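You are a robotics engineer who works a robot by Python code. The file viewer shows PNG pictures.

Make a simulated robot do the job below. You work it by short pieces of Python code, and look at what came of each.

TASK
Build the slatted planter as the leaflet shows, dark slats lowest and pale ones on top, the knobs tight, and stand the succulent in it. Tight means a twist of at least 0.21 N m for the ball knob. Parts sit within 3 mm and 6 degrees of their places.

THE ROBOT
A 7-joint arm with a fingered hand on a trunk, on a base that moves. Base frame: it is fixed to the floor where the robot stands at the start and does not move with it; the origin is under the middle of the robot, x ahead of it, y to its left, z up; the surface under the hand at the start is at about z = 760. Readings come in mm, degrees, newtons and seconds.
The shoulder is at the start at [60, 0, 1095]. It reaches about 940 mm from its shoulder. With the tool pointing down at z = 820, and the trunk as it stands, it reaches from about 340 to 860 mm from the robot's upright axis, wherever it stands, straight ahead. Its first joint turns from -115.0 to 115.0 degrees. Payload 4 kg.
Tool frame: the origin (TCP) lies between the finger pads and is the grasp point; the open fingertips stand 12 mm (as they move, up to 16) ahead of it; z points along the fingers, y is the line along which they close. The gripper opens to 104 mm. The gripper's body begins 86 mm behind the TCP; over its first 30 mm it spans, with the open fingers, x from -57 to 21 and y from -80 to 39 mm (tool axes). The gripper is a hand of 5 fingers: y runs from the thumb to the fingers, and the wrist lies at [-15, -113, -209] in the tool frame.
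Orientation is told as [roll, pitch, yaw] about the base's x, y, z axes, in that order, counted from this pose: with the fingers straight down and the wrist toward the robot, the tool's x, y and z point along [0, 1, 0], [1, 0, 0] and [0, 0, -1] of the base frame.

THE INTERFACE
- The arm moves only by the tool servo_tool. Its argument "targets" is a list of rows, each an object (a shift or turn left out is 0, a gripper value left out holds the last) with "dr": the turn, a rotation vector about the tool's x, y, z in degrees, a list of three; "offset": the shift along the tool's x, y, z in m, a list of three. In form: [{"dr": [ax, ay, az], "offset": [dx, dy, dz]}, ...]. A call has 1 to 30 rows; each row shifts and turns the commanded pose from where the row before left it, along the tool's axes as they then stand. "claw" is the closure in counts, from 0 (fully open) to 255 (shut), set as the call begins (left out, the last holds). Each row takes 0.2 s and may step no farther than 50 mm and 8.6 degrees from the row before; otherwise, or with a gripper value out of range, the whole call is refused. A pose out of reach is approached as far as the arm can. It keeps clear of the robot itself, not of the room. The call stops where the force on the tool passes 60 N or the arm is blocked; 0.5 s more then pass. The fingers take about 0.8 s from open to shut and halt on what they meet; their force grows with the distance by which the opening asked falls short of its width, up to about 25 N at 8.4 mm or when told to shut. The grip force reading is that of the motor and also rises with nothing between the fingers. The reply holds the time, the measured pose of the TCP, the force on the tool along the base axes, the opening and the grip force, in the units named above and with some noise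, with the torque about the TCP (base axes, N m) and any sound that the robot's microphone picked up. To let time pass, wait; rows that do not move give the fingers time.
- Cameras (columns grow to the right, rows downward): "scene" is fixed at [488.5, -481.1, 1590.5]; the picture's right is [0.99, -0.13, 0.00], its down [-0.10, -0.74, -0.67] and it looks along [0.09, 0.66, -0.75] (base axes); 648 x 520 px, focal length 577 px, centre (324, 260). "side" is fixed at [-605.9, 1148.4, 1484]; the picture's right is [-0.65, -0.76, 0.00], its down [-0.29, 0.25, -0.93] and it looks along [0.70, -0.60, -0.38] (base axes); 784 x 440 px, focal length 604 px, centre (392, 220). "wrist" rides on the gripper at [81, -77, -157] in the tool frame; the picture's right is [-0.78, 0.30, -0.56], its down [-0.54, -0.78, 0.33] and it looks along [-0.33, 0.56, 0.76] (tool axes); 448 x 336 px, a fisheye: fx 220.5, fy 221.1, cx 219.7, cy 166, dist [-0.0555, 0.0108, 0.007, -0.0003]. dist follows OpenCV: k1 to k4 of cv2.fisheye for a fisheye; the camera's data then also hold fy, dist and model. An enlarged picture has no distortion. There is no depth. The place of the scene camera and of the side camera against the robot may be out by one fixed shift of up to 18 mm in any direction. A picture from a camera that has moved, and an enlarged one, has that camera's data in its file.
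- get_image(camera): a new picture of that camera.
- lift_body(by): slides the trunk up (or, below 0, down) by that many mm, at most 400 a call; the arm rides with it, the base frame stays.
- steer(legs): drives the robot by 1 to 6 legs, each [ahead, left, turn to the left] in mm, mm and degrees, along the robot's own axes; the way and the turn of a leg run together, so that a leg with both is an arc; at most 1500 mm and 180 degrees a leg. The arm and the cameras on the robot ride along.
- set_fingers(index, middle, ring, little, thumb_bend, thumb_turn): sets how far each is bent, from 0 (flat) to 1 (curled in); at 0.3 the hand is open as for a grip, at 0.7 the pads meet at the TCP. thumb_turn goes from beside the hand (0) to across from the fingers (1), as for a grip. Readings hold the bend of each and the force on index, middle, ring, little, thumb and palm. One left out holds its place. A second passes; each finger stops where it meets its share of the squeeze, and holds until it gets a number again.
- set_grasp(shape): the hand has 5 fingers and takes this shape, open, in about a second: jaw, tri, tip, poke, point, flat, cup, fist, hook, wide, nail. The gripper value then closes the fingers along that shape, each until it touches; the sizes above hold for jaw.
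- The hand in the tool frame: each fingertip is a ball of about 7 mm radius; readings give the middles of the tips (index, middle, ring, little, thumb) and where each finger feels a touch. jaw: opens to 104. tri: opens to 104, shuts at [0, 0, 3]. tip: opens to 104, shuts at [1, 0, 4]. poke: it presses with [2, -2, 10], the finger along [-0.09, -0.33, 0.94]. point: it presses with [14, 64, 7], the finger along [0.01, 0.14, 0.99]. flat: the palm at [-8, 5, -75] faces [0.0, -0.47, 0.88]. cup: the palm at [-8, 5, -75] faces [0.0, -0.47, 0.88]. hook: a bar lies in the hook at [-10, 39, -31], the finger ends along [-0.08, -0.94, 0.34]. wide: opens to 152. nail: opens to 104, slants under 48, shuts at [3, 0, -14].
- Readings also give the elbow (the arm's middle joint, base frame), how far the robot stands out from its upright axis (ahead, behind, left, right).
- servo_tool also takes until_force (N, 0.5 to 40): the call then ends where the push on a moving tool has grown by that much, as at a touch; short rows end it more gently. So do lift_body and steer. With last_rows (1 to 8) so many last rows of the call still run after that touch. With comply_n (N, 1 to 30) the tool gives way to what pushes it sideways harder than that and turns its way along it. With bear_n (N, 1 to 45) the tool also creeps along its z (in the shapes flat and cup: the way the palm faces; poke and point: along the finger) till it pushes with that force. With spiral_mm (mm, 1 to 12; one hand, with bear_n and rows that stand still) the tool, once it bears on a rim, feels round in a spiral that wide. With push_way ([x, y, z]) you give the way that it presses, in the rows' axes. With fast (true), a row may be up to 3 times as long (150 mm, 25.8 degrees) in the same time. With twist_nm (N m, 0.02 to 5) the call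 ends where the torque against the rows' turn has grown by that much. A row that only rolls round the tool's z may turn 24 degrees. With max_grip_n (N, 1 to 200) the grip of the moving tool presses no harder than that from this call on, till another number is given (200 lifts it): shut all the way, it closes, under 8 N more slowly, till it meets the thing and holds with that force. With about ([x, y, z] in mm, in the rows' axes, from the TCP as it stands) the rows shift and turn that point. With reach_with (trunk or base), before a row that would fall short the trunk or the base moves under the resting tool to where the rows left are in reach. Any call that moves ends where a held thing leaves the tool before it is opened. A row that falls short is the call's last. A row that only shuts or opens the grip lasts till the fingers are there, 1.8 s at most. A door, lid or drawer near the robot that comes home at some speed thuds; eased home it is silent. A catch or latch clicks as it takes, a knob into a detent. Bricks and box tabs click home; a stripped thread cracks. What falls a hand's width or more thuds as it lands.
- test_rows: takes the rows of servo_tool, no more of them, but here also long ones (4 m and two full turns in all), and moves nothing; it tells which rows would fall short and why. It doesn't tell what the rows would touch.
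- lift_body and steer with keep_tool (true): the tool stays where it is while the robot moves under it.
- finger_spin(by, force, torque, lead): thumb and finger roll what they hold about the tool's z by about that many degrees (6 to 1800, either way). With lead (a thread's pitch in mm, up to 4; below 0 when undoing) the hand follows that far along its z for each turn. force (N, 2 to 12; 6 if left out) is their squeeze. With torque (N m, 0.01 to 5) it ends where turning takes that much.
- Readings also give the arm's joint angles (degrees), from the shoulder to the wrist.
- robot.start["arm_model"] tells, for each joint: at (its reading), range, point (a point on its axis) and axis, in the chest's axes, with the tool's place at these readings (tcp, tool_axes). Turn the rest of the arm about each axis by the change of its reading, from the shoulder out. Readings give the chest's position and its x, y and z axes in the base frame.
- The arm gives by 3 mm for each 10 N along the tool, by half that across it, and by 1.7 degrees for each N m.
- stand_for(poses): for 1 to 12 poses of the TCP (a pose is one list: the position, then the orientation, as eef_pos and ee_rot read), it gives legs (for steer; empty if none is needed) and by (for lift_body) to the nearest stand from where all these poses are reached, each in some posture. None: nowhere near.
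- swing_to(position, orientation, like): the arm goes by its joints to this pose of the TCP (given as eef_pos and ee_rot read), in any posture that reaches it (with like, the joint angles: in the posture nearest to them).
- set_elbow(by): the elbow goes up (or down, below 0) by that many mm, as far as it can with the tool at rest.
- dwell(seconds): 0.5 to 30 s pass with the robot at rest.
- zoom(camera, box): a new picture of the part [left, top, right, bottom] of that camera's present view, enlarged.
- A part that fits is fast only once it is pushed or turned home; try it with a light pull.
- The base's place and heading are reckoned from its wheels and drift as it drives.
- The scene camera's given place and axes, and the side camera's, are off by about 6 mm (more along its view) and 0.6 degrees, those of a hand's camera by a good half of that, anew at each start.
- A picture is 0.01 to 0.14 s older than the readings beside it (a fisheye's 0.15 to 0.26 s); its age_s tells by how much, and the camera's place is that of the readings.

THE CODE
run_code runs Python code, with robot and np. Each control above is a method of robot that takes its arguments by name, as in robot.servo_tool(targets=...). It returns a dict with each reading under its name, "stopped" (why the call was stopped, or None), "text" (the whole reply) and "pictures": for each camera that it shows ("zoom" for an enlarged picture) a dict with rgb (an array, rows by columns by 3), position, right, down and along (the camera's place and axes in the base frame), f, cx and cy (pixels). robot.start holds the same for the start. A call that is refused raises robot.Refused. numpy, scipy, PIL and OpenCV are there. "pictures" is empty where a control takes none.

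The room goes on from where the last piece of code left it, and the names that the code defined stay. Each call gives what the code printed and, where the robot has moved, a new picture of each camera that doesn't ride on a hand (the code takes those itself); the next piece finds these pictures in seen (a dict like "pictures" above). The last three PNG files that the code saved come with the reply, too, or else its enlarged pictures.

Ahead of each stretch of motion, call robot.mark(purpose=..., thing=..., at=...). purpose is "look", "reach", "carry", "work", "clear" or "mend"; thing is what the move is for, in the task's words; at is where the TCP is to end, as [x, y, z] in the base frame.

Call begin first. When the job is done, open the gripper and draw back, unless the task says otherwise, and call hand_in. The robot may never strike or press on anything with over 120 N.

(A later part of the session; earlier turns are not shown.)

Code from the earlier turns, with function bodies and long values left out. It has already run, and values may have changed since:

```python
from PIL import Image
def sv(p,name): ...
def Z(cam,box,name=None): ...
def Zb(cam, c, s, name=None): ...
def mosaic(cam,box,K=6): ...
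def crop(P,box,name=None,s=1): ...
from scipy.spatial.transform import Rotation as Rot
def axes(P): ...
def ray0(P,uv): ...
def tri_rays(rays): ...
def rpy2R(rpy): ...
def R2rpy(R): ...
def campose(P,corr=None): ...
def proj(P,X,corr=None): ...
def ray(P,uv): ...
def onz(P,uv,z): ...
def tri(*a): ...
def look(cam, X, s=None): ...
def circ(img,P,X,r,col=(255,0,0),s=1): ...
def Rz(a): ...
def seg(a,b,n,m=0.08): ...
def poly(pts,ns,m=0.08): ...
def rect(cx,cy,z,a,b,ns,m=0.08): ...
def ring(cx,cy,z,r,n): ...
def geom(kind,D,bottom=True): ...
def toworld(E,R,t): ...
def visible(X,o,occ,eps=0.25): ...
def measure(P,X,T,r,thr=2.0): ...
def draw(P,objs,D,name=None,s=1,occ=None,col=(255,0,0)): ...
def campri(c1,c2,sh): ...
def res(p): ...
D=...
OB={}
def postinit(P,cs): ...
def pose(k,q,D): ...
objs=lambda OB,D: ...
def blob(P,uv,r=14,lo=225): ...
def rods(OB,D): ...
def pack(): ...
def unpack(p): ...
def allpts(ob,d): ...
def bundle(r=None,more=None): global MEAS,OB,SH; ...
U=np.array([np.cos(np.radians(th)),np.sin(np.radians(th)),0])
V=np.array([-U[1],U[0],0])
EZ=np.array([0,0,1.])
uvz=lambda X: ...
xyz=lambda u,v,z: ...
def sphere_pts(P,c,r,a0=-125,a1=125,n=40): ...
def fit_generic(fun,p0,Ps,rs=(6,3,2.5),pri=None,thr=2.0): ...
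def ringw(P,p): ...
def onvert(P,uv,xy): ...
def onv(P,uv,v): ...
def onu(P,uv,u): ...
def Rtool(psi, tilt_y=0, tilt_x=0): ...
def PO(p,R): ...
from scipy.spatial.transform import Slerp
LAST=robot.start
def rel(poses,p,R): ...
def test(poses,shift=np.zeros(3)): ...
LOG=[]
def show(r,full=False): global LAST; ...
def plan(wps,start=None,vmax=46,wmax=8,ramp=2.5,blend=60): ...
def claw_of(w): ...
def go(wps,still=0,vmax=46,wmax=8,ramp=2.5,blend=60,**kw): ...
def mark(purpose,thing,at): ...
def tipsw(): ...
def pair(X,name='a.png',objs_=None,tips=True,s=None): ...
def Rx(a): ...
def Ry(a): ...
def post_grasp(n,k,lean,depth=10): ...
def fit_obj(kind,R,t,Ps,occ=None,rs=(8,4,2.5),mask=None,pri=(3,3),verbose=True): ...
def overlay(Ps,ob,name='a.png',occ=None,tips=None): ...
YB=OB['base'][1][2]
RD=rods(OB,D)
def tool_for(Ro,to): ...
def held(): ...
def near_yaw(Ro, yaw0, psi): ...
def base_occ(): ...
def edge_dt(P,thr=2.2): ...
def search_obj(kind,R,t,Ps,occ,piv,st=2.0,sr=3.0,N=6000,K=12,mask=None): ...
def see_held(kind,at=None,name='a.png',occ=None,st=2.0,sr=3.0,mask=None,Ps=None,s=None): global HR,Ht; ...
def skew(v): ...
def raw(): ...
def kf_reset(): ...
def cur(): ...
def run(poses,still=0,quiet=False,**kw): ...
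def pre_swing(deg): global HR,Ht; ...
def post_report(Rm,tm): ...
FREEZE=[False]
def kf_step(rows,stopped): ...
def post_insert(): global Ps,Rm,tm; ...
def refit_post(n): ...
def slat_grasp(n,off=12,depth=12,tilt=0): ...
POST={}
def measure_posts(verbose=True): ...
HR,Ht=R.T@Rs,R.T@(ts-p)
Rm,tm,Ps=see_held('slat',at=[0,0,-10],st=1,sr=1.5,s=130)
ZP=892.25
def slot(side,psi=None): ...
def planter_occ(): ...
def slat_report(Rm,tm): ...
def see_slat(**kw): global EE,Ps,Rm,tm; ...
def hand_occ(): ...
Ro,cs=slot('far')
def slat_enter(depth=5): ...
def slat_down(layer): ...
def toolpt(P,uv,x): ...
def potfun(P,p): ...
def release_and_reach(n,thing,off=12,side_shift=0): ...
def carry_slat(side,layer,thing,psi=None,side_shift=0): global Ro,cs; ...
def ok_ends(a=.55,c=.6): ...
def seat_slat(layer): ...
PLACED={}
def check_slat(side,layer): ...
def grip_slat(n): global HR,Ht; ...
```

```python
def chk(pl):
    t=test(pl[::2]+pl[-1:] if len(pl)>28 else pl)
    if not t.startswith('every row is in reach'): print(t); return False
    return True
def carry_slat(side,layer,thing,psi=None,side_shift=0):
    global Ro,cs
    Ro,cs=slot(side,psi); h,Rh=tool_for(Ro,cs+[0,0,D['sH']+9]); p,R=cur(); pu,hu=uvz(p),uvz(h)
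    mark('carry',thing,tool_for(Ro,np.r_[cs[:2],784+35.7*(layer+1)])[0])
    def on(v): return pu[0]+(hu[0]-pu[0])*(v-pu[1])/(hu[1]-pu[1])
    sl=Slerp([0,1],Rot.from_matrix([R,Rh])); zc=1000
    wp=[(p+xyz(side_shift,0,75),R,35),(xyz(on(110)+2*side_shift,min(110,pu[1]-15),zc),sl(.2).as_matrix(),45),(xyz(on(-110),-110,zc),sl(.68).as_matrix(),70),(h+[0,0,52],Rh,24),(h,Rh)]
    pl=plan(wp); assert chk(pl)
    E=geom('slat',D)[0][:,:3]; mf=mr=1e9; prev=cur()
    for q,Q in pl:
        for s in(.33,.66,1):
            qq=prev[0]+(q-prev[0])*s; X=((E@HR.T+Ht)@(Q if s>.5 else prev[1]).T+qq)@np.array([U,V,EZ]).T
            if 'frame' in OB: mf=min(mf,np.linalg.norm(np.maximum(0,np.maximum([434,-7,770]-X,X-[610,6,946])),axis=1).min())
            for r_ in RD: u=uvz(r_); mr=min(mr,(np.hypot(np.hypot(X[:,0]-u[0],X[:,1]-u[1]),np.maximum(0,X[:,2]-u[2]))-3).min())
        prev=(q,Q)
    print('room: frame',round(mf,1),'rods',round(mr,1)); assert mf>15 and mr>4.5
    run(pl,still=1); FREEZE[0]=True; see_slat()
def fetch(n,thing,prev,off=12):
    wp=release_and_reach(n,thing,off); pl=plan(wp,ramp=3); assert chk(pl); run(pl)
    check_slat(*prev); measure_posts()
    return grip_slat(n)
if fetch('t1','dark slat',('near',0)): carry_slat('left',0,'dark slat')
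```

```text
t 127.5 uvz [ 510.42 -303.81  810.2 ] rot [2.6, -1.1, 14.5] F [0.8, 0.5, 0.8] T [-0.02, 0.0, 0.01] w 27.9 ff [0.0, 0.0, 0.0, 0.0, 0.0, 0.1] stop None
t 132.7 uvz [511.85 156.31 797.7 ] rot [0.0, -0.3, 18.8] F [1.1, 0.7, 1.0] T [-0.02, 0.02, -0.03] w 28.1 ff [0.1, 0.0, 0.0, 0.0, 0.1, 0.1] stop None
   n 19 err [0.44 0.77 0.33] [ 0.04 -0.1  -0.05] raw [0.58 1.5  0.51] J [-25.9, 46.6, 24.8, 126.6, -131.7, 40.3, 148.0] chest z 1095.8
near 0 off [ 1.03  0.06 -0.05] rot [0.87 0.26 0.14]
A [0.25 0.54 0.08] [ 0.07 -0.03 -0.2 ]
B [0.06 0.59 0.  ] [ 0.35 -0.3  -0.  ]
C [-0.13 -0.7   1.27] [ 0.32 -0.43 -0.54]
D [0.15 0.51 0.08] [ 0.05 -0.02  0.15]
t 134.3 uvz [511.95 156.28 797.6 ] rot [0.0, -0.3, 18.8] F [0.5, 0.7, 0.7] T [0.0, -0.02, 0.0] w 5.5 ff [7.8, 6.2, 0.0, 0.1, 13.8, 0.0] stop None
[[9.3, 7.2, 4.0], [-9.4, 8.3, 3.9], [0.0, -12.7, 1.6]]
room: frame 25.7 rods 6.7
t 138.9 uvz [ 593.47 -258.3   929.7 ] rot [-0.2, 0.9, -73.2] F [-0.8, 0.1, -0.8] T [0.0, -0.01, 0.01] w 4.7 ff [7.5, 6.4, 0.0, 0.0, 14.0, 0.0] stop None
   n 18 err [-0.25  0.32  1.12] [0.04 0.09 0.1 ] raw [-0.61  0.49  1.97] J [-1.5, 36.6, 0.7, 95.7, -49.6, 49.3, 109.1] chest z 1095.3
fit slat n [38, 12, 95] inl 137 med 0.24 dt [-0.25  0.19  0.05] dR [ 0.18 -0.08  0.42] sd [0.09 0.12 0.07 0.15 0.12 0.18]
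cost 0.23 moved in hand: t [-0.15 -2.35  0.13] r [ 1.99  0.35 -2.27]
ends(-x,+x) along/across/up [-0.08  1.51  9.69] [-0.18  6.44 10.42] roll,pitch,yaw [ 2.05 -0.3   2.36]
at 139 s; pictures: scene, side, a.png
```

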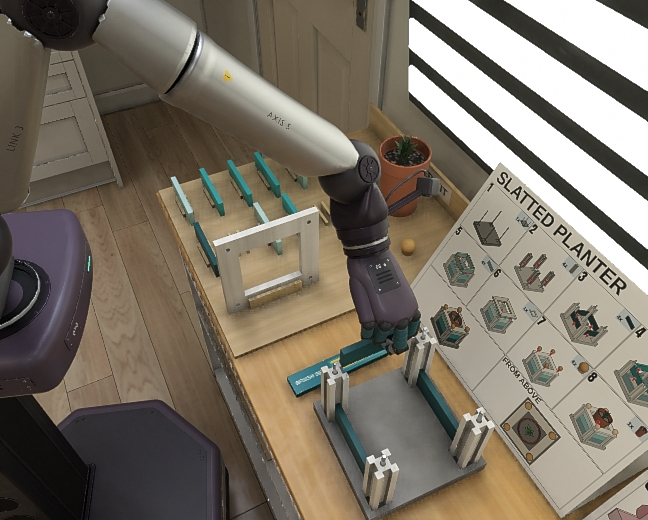

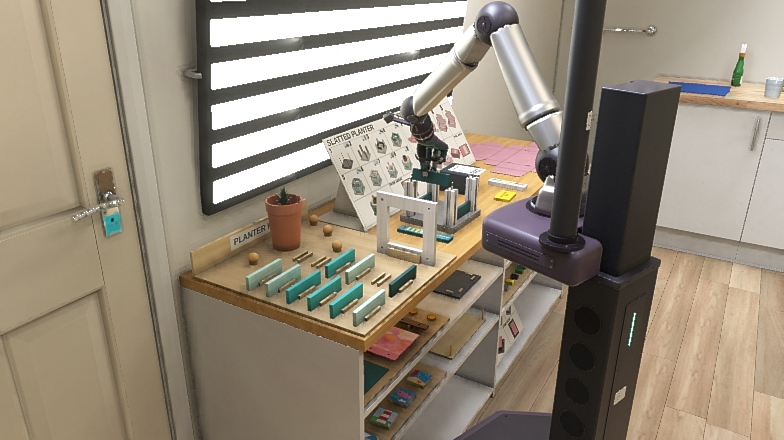

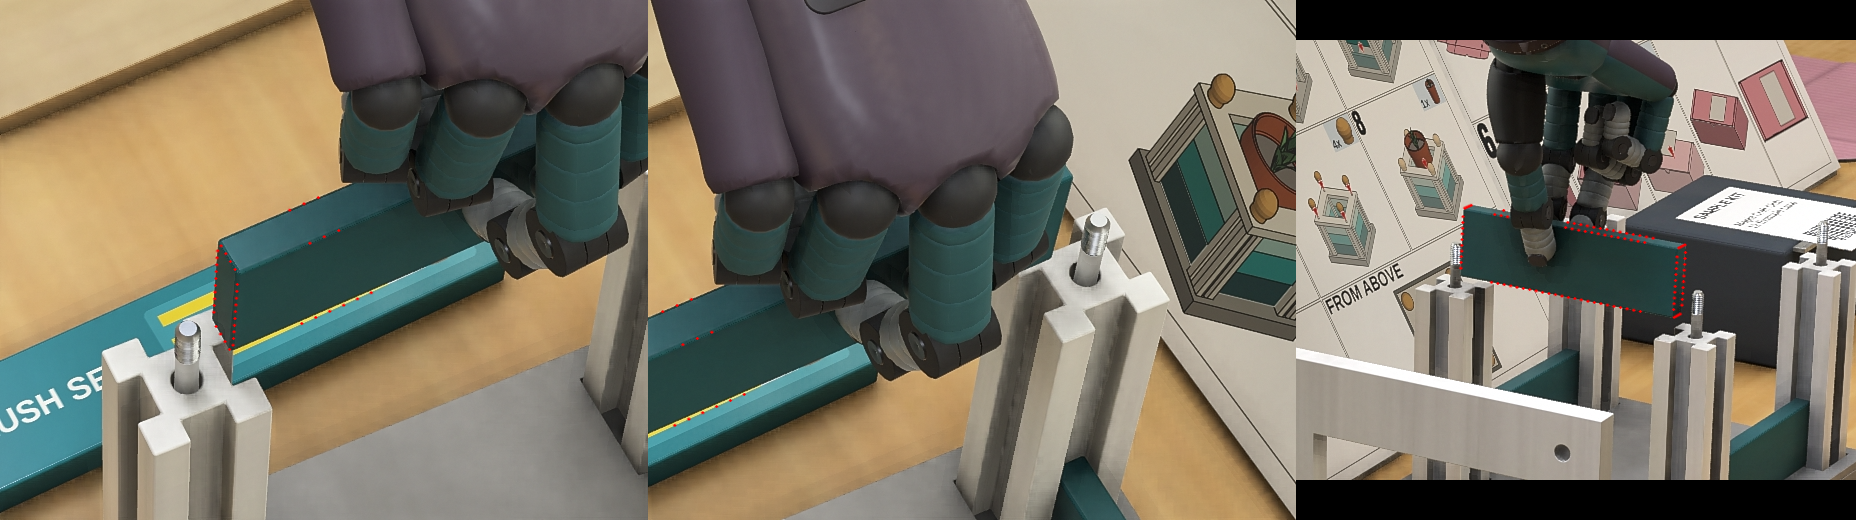

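```python
def measure_posts(verbose=True,hand=True):
    tops=RD.copy(); tops[:,2]=ZP+.05; E,B=geom('post',D); E=E[E[:,2]>-45]
    oc=[(Rz(YB),t,B) for t in tops]+[(a,b,geom('slat',D)[1]) for a,b in PLACED.values()]+base_occ()+hand_occ()
    if 'frame' in OB: oc.append((*pose('frame',OB['frame'][1],D),geom('frame',D)[1]))
    out=[]
    for i in range(4):
        Ps=[look(c,tops[i]-[0,0,15]) for c in('scene','side')]
        X,T=toworld(E,Rz(YB),tops[i]); vis={id(P):visible(X,campose(P)[0],oc) for P in Ps}
        fun=lambda P,q:toworld(E[vis[id(P)]],Rz(YB+q[2]),tops[i]+[q[0],q[1],0])
        q,n,e=fit_generic(fun,np.zeros(3),Ps,rs=(4,2.5,2),pri=lambda q:q/[1,1,2])
        if n>60 and e<.45: POST[i]=(Rz(YB+q[2]),tops[i]+[q[0],q[1],0])
        out.append('%s %s n%d e%.2f'%('ABCD'[i],q,n,e))
    if verbose: print(' | '.join(out))
measure_posts(); Ro,cs=slot('left'); EE=slat_report(Rm,tm)
print(seat_slat(0))
```

```text
A [ 0.06  0.54 -0.06] n243 e0.33 | B [-0.13  0.49 -0.07] n203 e0.24 | C [ 0.48 -0.21 -0.55] n141 e0.29 | D [-0.01  0.5   0.2 ] n252 e0.32
ends(-x,+x) along/across/up [-0.04  1.52  9.69] [-0.14  6.51 10.42] roll,pitch,yaw [ 2.05 -0.3   2.39]
t 140.6 uvz [ 595.37 -263.28  920.8 ] rot [-0.4, -1.2, -76.0] F [-0.3, 0.0, -0.3] T [0.02, 0.02, 0.02] w 4.5 ff [7.3, 6.9, 0.1, 0.0, 14.2, 0.0] stop None
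   n 6 err [0. 0. 0.] [-0. -0. -0.] raw [ 1.97 -0.53 -0.87] J [-3.1, 38.6, -0.9, 94.6, -50.4, 50.9, 112.7] chest z 1095.3
fit slat n [35, 13, 95] inl 128 med 0.25 dt [-0.12  0.19  0.07] dR [-0.27 -0.06  0.24] sd [0.09 0.12 0.07 0.19 0.14 0.15]
cost 0.22 moved in hand: t [0.23 1.56 0.73] r [ 0.29 -0.48  1.08]
ends(-x,+x) along/across/up [-0.1  -0.25  2.57] [-0.13 -2.53  1.64] roll,pitch,yaw [ 0.3   0.44 -1.09]
t 141.7 uvz [ 593.84 -260.01  921.2 ] rot [0.0, -1.4, -74.9] F [0.1, 0.7, -0.5] T [0.02, 0.0, -0.02] w 3.8 ff [7.0, 7.2, 0.1, 0.0, 14.3, 0.1] stop None
   n 4 err [0. 0. 0.] [ 0. -0. -0.] raw [ 0.03  0.39 -1.27] J [-3.6, 38.1, -1.0, 95.5, -51.2, 50.0, 113.2] chest z 1095.3
fit slat n [40, 13, 96] inl 130 med 0.26 dt [-0.07  0.1   0.06] dR [-0.12  0.03  0.19] sd [0.09 0.11 0.07 0.17 0.13 0.15]
cost 0.18 moved in hand: t [ 0.22 -1.31  0.41] r [ 0.94 -0.42  0.91]
ends(-x,+x) along/across/up [0.03 2.85 2.76] [0.01 0.93 1.96] roll,pitch,yaw [ 0.95  0.37 -0.92]
t 142.5 uvz [ 593.91 -263.2   922.6 ] rot [0.5, -2.2, -74.1] F [0.2, -0.6, -1.3] T [0.01, 0.0, 0.02] w 3.8 ff [7.1, 7.3, 0.0, 0.1, 14.2, 0.1] stop None
   n 4 err [0. 0. 0.] [-0.  0. -0.] raw [ 0.91 -1.38 -0.45] J [-4.1, 37.7, -1.7, 96.6, -52.8, 48.7, 114.2] chest z 1095.3
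fit slat n [36, 13, 95] inl 130 med 0.2 dt [-0.13 -0.05  0.02] dR [0.11 0.02 0.28] sd [0.08 0.1  0.07 0.16 0.12 0.16]
cost 0.23 moved in hand: t [-1.21  0.54  0.17] r [ 0.47  0.33 -0.32]
ends(-x,+x) along/across/up [-1.01 -0.61  2.31] [-1.01  0.1   2.98] roll,pitch,yaw [ 0.46 -0.32  0.34]
t 143.9 uvz [ 594.3  -262.07  915.2 ] rot [0.2, -2.9, -74.5] F [0.3, 0.0, -0.3] T [0.0, 0.02, -0.01] w 3.7 ff [7.1, 7.3, 0.1, 0.2, 14.2, 0.0] stop None
   n 5 err [0. 0. 0.] [ 0.  0. -0.] raw [-0.08 -0.9  -0.16] J [-4.9, 39.0, -2.3, 96.0, -53.3, 49.1, 115.5] chest z 1095.3
fit slat n [39, 13, 92] inl 136 med 0.2 dt [-0.2   0.07  0.14] dR [ 0.15 -0.32  0.18] sd [0.08 0.1  0.07 0.15 0.11 0.15]
cost 0.19 moved in hand: t [ 0.79  0.42 -0.69] r [0.05 0.02 0.22]
ends(-x,+x) along/across/up [ 0.81 -0.12 -4.32] [ 0.81 -0.58 -4.25] roll,pitch,yaw [ 0.05 -0.03 -0.22]
t 145.7 uvz [ 594.31 -261.44  814.7 ] rot [0.3, -3.1, -74.1] F [0.1, -1.7, 1.1] T [0.02, 0.0, 0.02] w 4.0 ff [7.6, 8.2, 0.1, 0.1, 13.6, 0.1] stop None
   n 7 err [0. 0. 0.] [-0.  0.  0.] raw [ 0.59 -0.48 -0.68] J [-8.0, 52.0, -6.1, 95.0, -59.6, 40.7, 128.0] chest z 1094.9
t 147.0 uvz [ 595.7  -260.43  811.4 ] rot [0.2, -3.0, -74.1] F [0.6, -2.8, 0.2] T [0.01, 0.0, 0.02] w 5.0 ff [7.8, 8.1, 0.0, 0.0, 13.8, 0.0] stop stopped in row 4: the force on the tool changed by as much as was asked; the commanded pose now lies on the row's line, as far along as the tool got
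   n 5 err [0.78 0.45 6.49] [ 0.03 -0.02 -0.11] raw [1.59 0.92 6.52] J [-8.2, 52.4, -6.3, 95.0, -59.7, 40.4, 128.4] chest z 1094.8
bottom by reckoning -0.015437614161669444
True
at 147 s; pictures: scene, side, a.png
```

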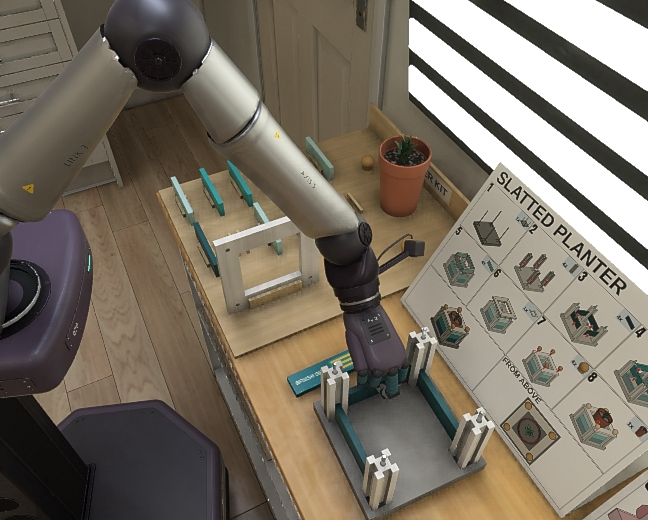

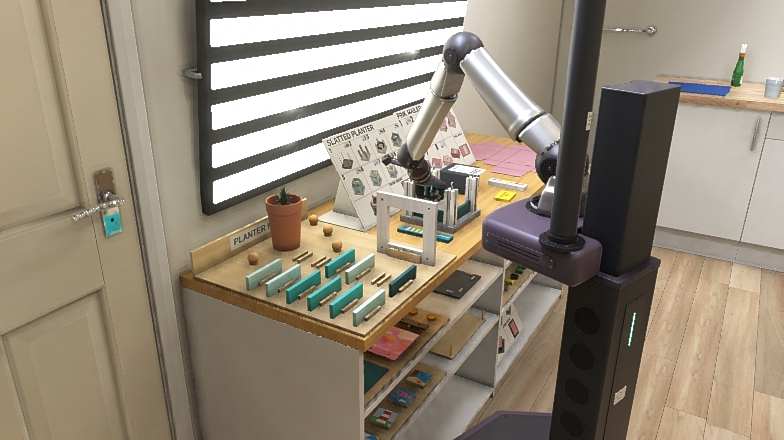

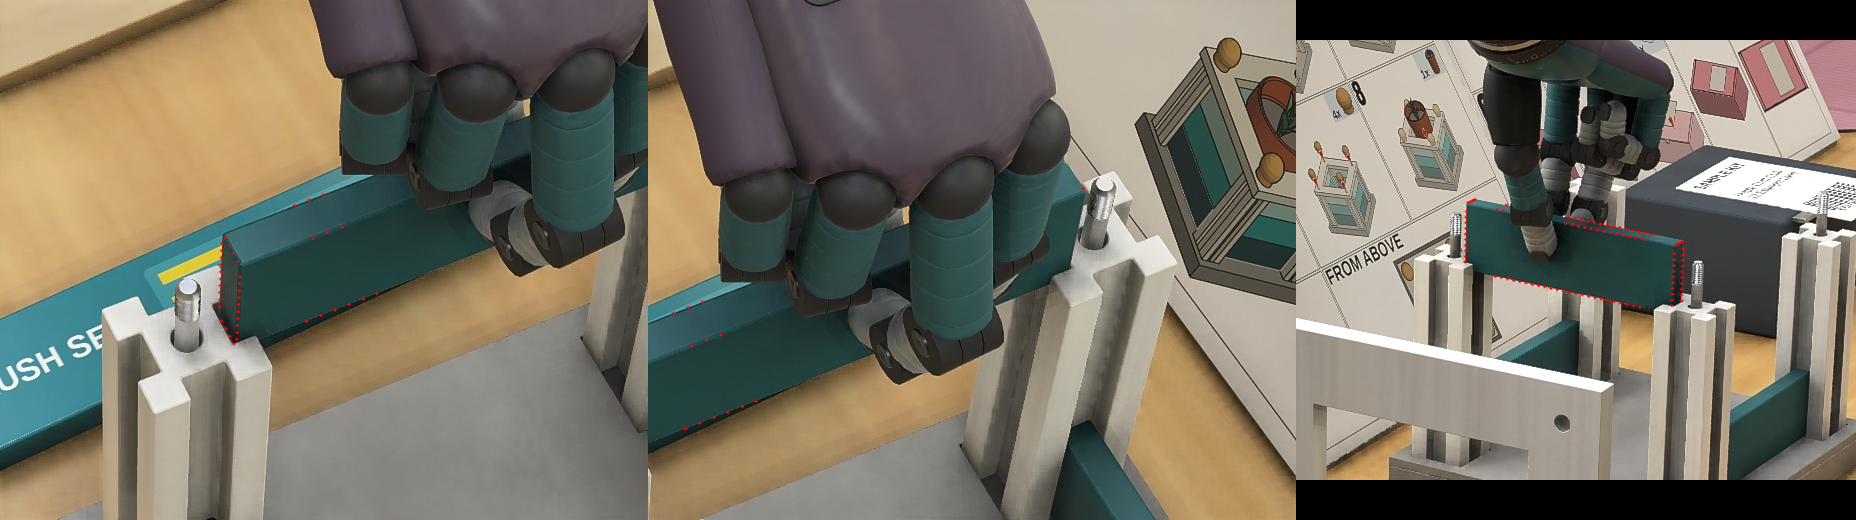

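```python
def soft_target(z,gain):
    # tool pose that removes a share of the measured sideways error
    Ro_,to=held(); b=to-Ro_[:,2]*D['sH']; e=b-cs; e[2]=0
    return tool_for(Ro,cs+(1-gain)*e+[0,0,D['sH']+z])
def slat_enter(depth=5):
    z=EE[:,2].min(); zs=[max(z-.5,1.3) if z>1.3 else z,0,-1.5,-3,-depth]
    r=run([soft_target(k,.7) for k in zs],until_force=2,quiet=True)
    see_slat(st=1,sr=1.5); return r
def seat_slat(layer):
    for k in range(4):
        big=np.abs(EE[:,:2]).max()
        if big<1.4 and EE[:,2].min()<5: break
        go([soft_target(3,.85 if k==0 else .7)],vmax=4.5,wmax=1.3,quiet=True); see_slat(st=1,sr=1)
    r=slat_enter()
    if r['stopped'] or EE[:,2].max()>-2.5 or abs(EE[0,2]-EE[1,2])>1.8 or np.abs(EE[:,:2]).max()>2.2: print('NOT IN'); return False
    slat_down(layer); return True
if fetch('t0','dark slat',('left',0)): carry_slat('right',0,'dark slat')
```

```text
t 148.4 uvz [ 596.87 -260.41  809.8 ] rot [0.2, -3.0, -74.0] F [0.1, -0.7, -0.1] T [0.0, 0.0, 0.02] w 28.7 ff [0.1, 0.0, 0.1, 0.0, 0.0, 0.1] stop None
t 153.3 uvz [451.11 152.95 794.8 ] rot [-0.2, -0.1, 18.6] F [-0.2, 0.4, 0.0] T [-0.03, 0.0, 0.0] w 29.0 ff [0.0, 0.1, 0.0, 0.0, 0.0, 0.1] stop None
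   n 22 err [ 1.73 -0.61 -1.79] [-0.09 -0.09 -0.14] raw [ 2.67 -1.38 -2.39] J [-31.3, 45.5, 24.8, 135.4, -133.1, 46.8, 157.8] chest z 1095.4
left 0 off [0.54 0.48 0.87] rot [0.09 0.37 0.25]
A [0.11 0.56 0.2 ] n127 e0.36 | B [ 0.39  0.63 -0.15] n192 e0.23 | C [ 0.5  -0.2  -0.54] n194 e0.28 | D [-0.    0.5   0.23] n240 e0.36
t 154.9 uvz [451.05 152.76 794.8 ] rot [-0.2, -0.1, 18.5] F [0.8, 0.5, 0.4] T [-0.01, 0.02, -0.03] w 3.9 ff [8.0, 5.4, 0.1, 0.0, 13.3, 0.0] stop None
[[7.6, 6.0, 4.2], [-9.1, 7.1, 4.4], [0.6, -12.7, 3.3]]
room: frame 27.7 rods 6.6
t 159.4 uvz [ 585.38 -398.08  925.9 ] rot [0.0, 0.7, -73.9] F [-0.1, -1.0, 0.7] T [0.01, 0.01, 0.02] w 2.3 ff [9.3, 6.9, 0.0, 0.1, 16.0, 0.0] stop None
   n 20 err [-0.97  0.2   0.21] [-0.   -0.01 -0.03] raw [-1.42  0.39  0.27] J [10.2, 43.5, -4.3, 83.9, -44.3, 42.5, 91.9] chest z 1095.4
fit slat n [37, 8, 96] inl 125 med 0.21 dt [-0.36  0.19  0.05] dR [ 0.09 -0.16  0.34] sd [0.09 0.11 0.07 0.12 0.11 0.16]
cost 0.24 moved in hand: t [ 0.59 -3.34  1.49] r [ 2.8  -1.82 -1.97]
ends(-x,+x) along/across/up [-1.36  3.45  9.64] [-1.49  7.64  6.  ] roll,pitch,yaw [2.79 1.79 1.96]
at 159 s; pictures: scene, side, a.png
```

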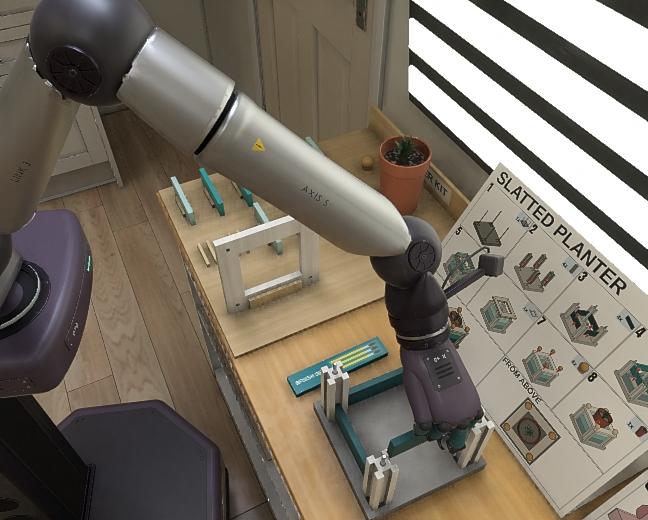

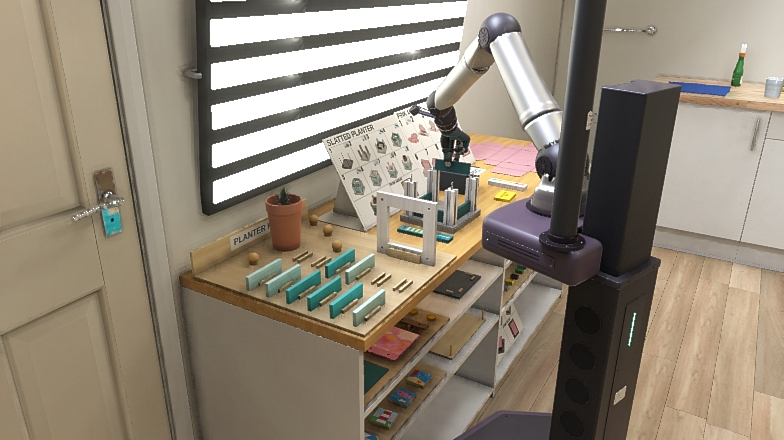

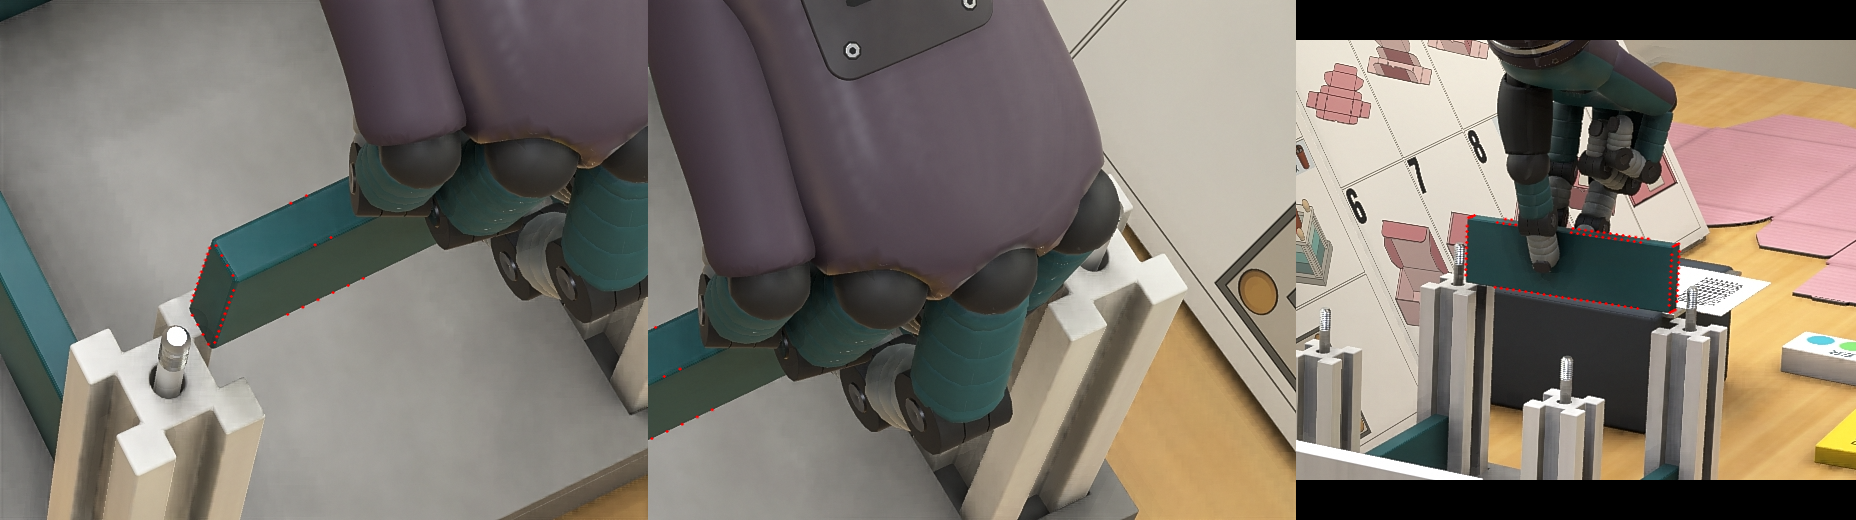

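```python
print(seat_slat(0))
```

```text
t 160.9 uvz [ 586.11 -402.13  922.2 ] rot [1.8, -1.9, -75.6] F [0.3, -0.4, -0.2] T [-0.02, -0.03, 0.0] w 2.3 ff [9.2, 7.1, 0.1, 0.0, 16.2, 0.0] stop None
fit slat n [33, 8, 94] inl 123 med 0.26 dt [-0.26  0.13 -0.08] dR [ 0.07 -0.21  0.27] sd [0.09 0.11 0.08 0.13 0.12 0.16]
cost 0.18 moved in hand: t [ 0.17  0.9  -0.09] r [ 0.31 -0.01 -0.89]
ends(-x,+x) along/across/up [-0.1  -0.84  3.16] [-0.11  1.04  3.09] roll,pitch,yaw [0.28 0.04 0.9 ]
t 162.3 uvz [ 587.56 -403.16  920.1 ] rot [1.8, -2.5, -76.7] F [-0.8, 0.8, 0.1] T [-0.01, 0.01, -0.03] w 0.7 ff [9.7, 6.5, 0.0, 0.1, 16.7, 0.0] stop stopped in row 5: the force on the tool changed by as much as was asked; the commanded pose now lies on the row's line, as far along as the tool got
fit slat n [37, 9, 98] inl 130 med 0.42 dt [-0.79  0.38 -0.05] dR [ 0.01 -0.41  0.77] sd [0.11 0.15 0.1  0.15 0.15 0.23]
cost 0.28 moved in hand: t [ 0.52 -0.94  1.15] r [ 0.5   0.74 -4.72]
ends(-x,+x) along/across/up [ 2.02 -4.38 -0.1 ] [1.59 5.73 0.88] roll,pitch,yaw [ 0.17 -0.46  4.83]
NOT IN
False
at 162 s; pictures: scene, side, a.png
```

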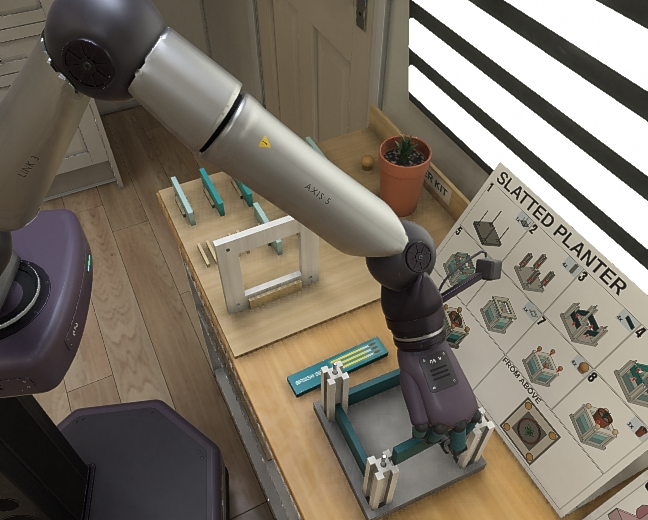

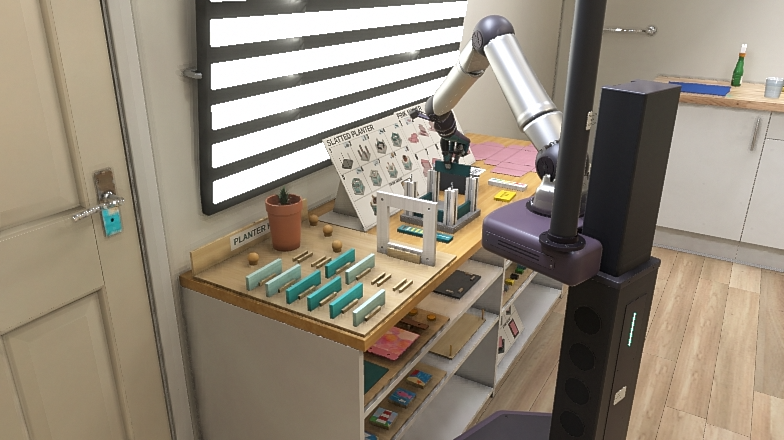

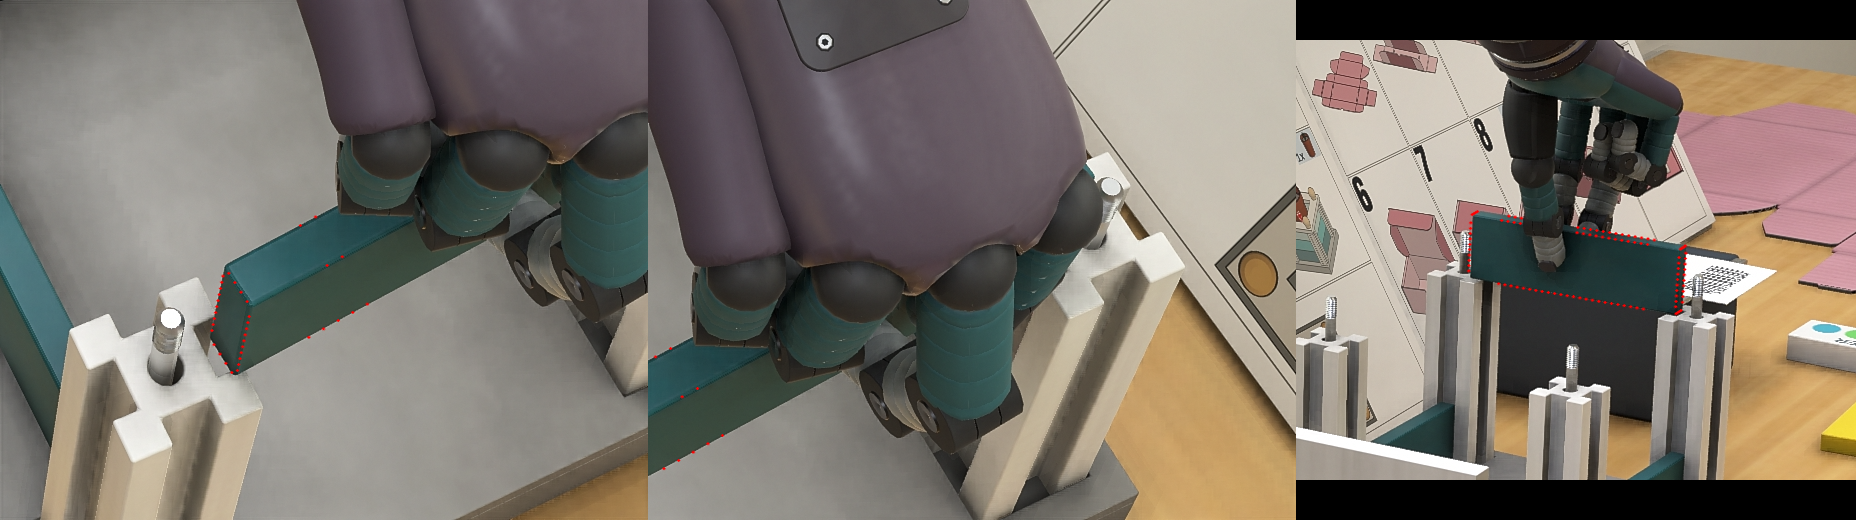

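```python
for l in LOG[-5:]: print(np.array(l['fingertips'])[[0,1,4]].tolist(),l['finger forces'],l['bend'],l['width'],l.get('touch'))
see_slat(st=1,sr=2); see_slat(st=.5,sr=1)
```

```text
[[8.3, 21.0, 3.4], [-9.2, 20.2, 4.0], [-0.3, -22.2, 3.2]] [0.0, 0.1, 0.0, 0.0, 0.0, 0.1] [0.59, 0.6, 0.95, 0.96, 0.58, 1.0] 29.0 None
[[7.6, 6.0, 4.2], [-9.1, 7.1, 4.4], [0.6, -12.7, 3.3]] [8.0, 5.4, 0.1, 0.0, 13.3, 0.0] [0.69, 0.7, 0.97, 0.98, 0.66, 1.0] 3.9 [[7.9, 1.0, 3.4], [-8.6, 1.6, 4.6], None, None, [-0.4, -8.6, 3.3]]
[[9.6, 6.1, 4.8], [-10.3, 7.4, 3.4], [0.6, -12.7, 3.3]] [9.3, 6.9, 0.0, 0.1, 16.0, 0.0] [0.69, 0.7, 1.0, 1.0, 0.67, 1.0] 2.3 [[9.1, 1.9, 4.0], [-10.0, 2.5, 4.9], None, None, [-0.3, -7.9, 2.6]]
[[9.6, 6.1, 4.8], [-10.3, 7.4, 3.4], [-0.5, -12.2, 2.9]] [9.2, 7.1, 0.1, 0.0, 16.2, 0.0] [0.69, 0.7, 1.0, 1.0, 0.67, 1.0] 2.3 [[8.0, 1.3, 4.3], [-10.8, 2.3, 3.8], None, None, [-0.6, -8.4, 2.6]]
[[10.6, 5.1, 3.4], [-9.2, 6.6, 3.4], [-0.1, -13.0, 3.7]] [9.7, 6.5, 0.0, 0.1, 16.7, 0.0] [0.69, 0.7, 1.0, 1.0, 0.67, 1.0] 0.7 [[11.1, 1.3, 4.1], [-8.0, 3.4, 4.7], None, None, [-0.4, -8.6, 3.1]]
fit slat n [36, 9, 97] inl 135 med 0.44 dt [ 0.03 -0.08 -0.08] dR [-0.14  0.21 -0.16] sd [0.11 0.18 0.11 0.16 0.15 0.27]
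cost 0.25 moved in hand: t [-0.15  0.08  0.05] r [-0.01  0.02  0.18]
ends(-x,+x) along/across/up [ 1.87 -4.27 -0.18] [1.47 5.47 0.85] roll,pitch,yaw [ 0.17 -0.49  4.66]
fit slat n [36, 9, 97] inl 133 med 0.46 dt [-0.11 -0.03 -0.04] dR [-0.08  0.09  0.07] sd [0.11 0.19 0.11 0.16 0.15 0.27]
cost 0.25 moved in hand: t [0.01 0.05 0.03] r [ 0.02 -0.01  0.07]
ends(-x,+x) along/across/up [ 1.87 -4.23 -0.2 ] [1.48 5.36 0.83] roll,pitch,yaw [ 0.19 -0.48  4.58]
at 162 s; pictures: a.png
```

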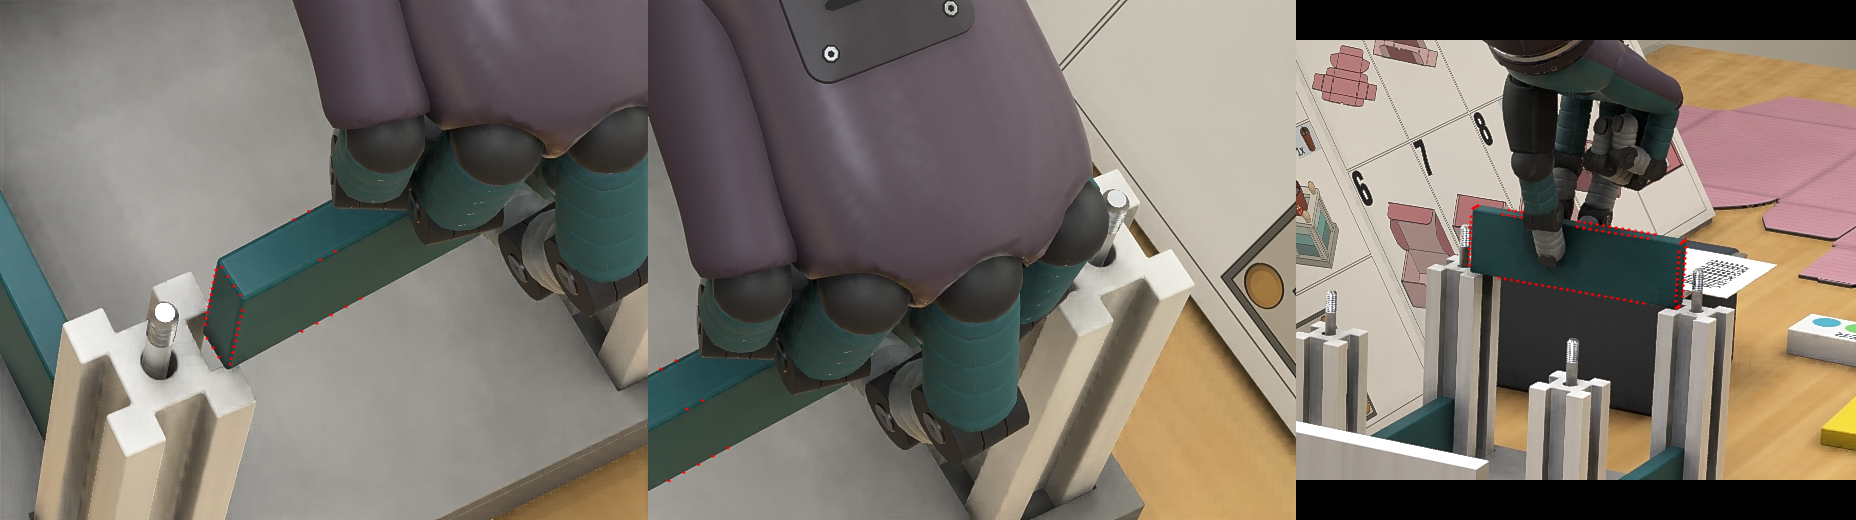

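```python
Pa=look('scene',tm+Rm@[-35,0,-20]);Pb=look('side',tm+Rm@[0,0,-20])
ia=draw(Pa,[('slat',Rm,tm)],D,s=2); ib=draw(Pb,[('slat',Rm,tm)],D,s=3)
Image.fromarray(ia).save('a.png'); Image.fromarray(ib[300:1000,650:1700]).save('b.png')
r=robot.get_image(camera='wrist'); Image.fromarray(r['pictures']['wrist']['rgb']).resize((896,672),Image.LANCZOS).save('c.png')
```

```text
at 162 s; pictures: a.png, b.png, c.png
```

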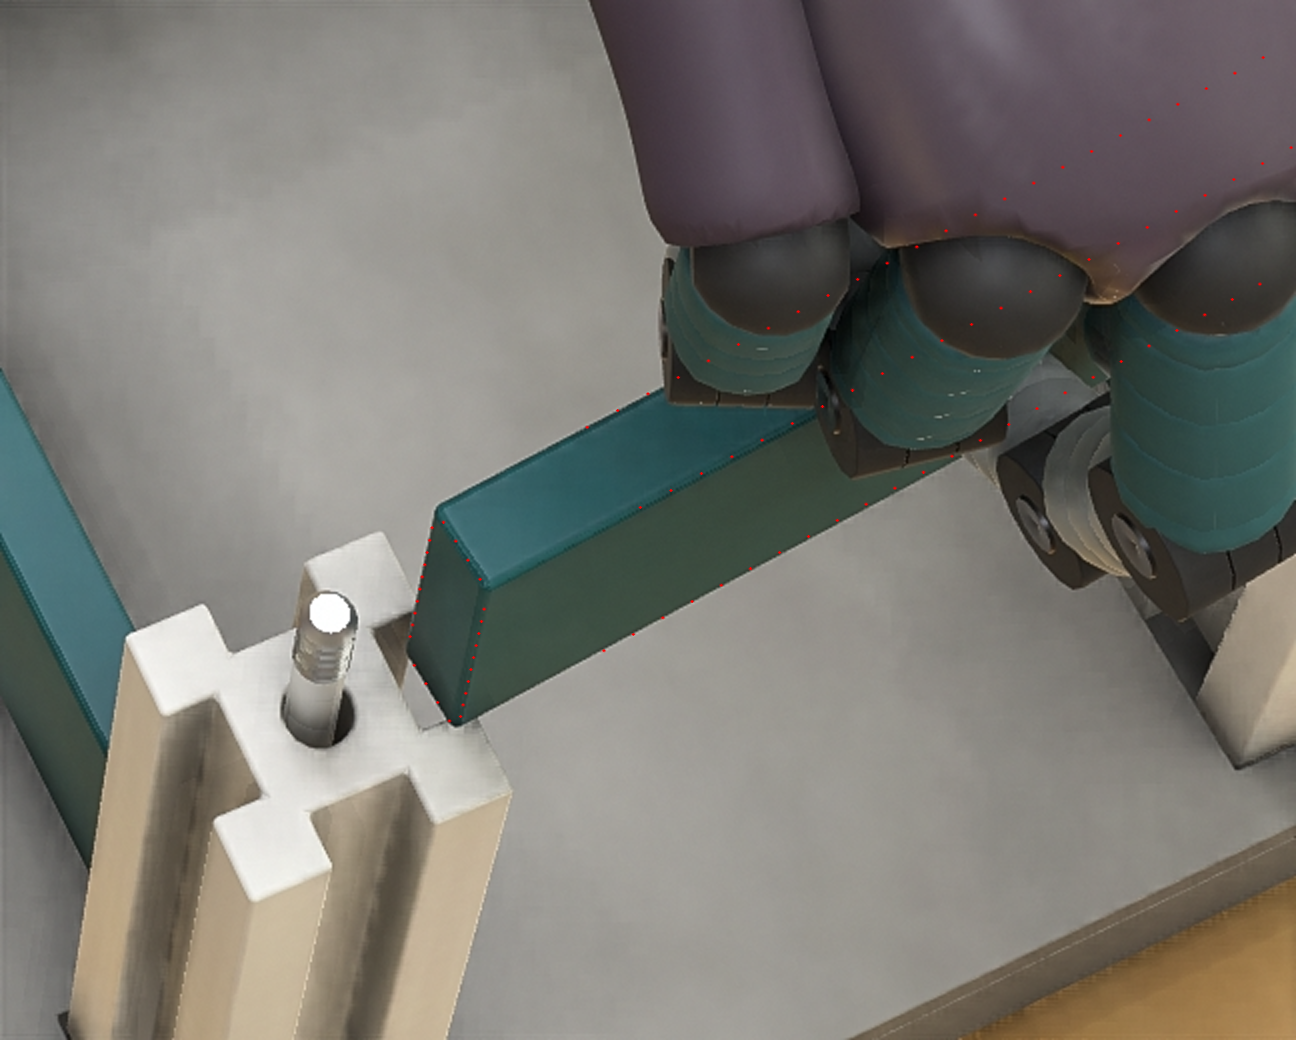

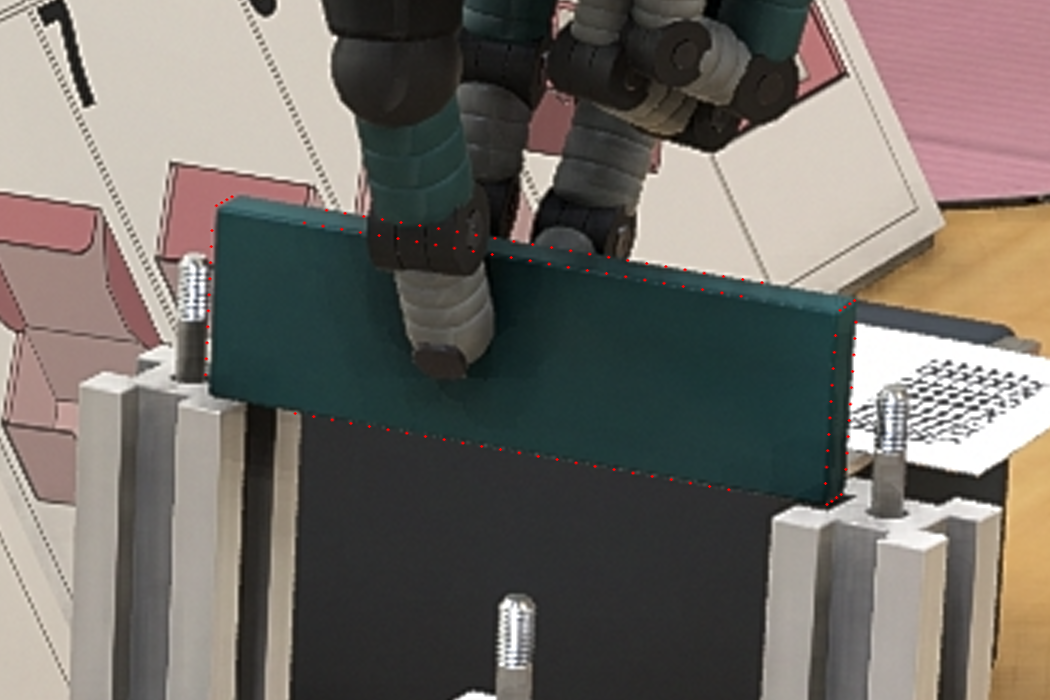

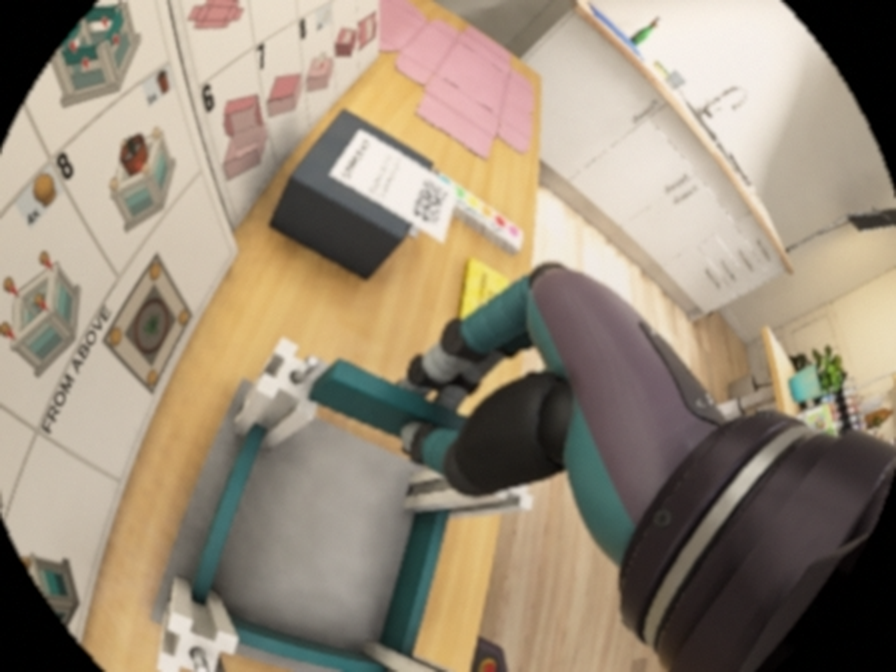

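```python
mark('mend','dark slat',tool_for(Ro,cs+[0,0,D['sH']+3])[0])
p,R=cur()
go([(p+[0,0,3],R,0),soft_target(3.2,.9)],vmax=4.5,wmax=1.8,quiet=True,still=1); see_slat(st=1,sr=2)
l=LOG[-1];print(np.array(l['fingertips'])[[0,1,4]].tolist())
```

```text
t 163.9 uvz [ 583.95 -402.88  920.  ] rot [1.5, -2.5, -81.3] F [0.8, -0.5, -0.5] T [-0.01, 0.0, 0.01] w 1.3 ff [9.9, 6.2, 0.1, 0.1, 16.1, 0.0] stop None
fit slat n [33, 7, 96] inl 121 med 0.2 dt [-0.33  0.22  0.12] dR [ 0.19 -0.46  0.35] sd [0.07 0.1  0.08 0.13 0.12 0.15]
cost 0.22 moved in hand: t [-1.9  -0.02  1.22] r [0.32 1.36 1.67]
ends(-x,+x) along/across/up [-0.74  2.02  0.41] [-0.83 -1.32  3.48] roll,pitch,yaw [ 0.17 -1.47 -1.59]
[[9.4, 5.6, 3.9], [-8.4, 8.4, 3.7], [-0.1, -13.0, 3.7]]
at 164 s; pictures: scene, side, a.png
```

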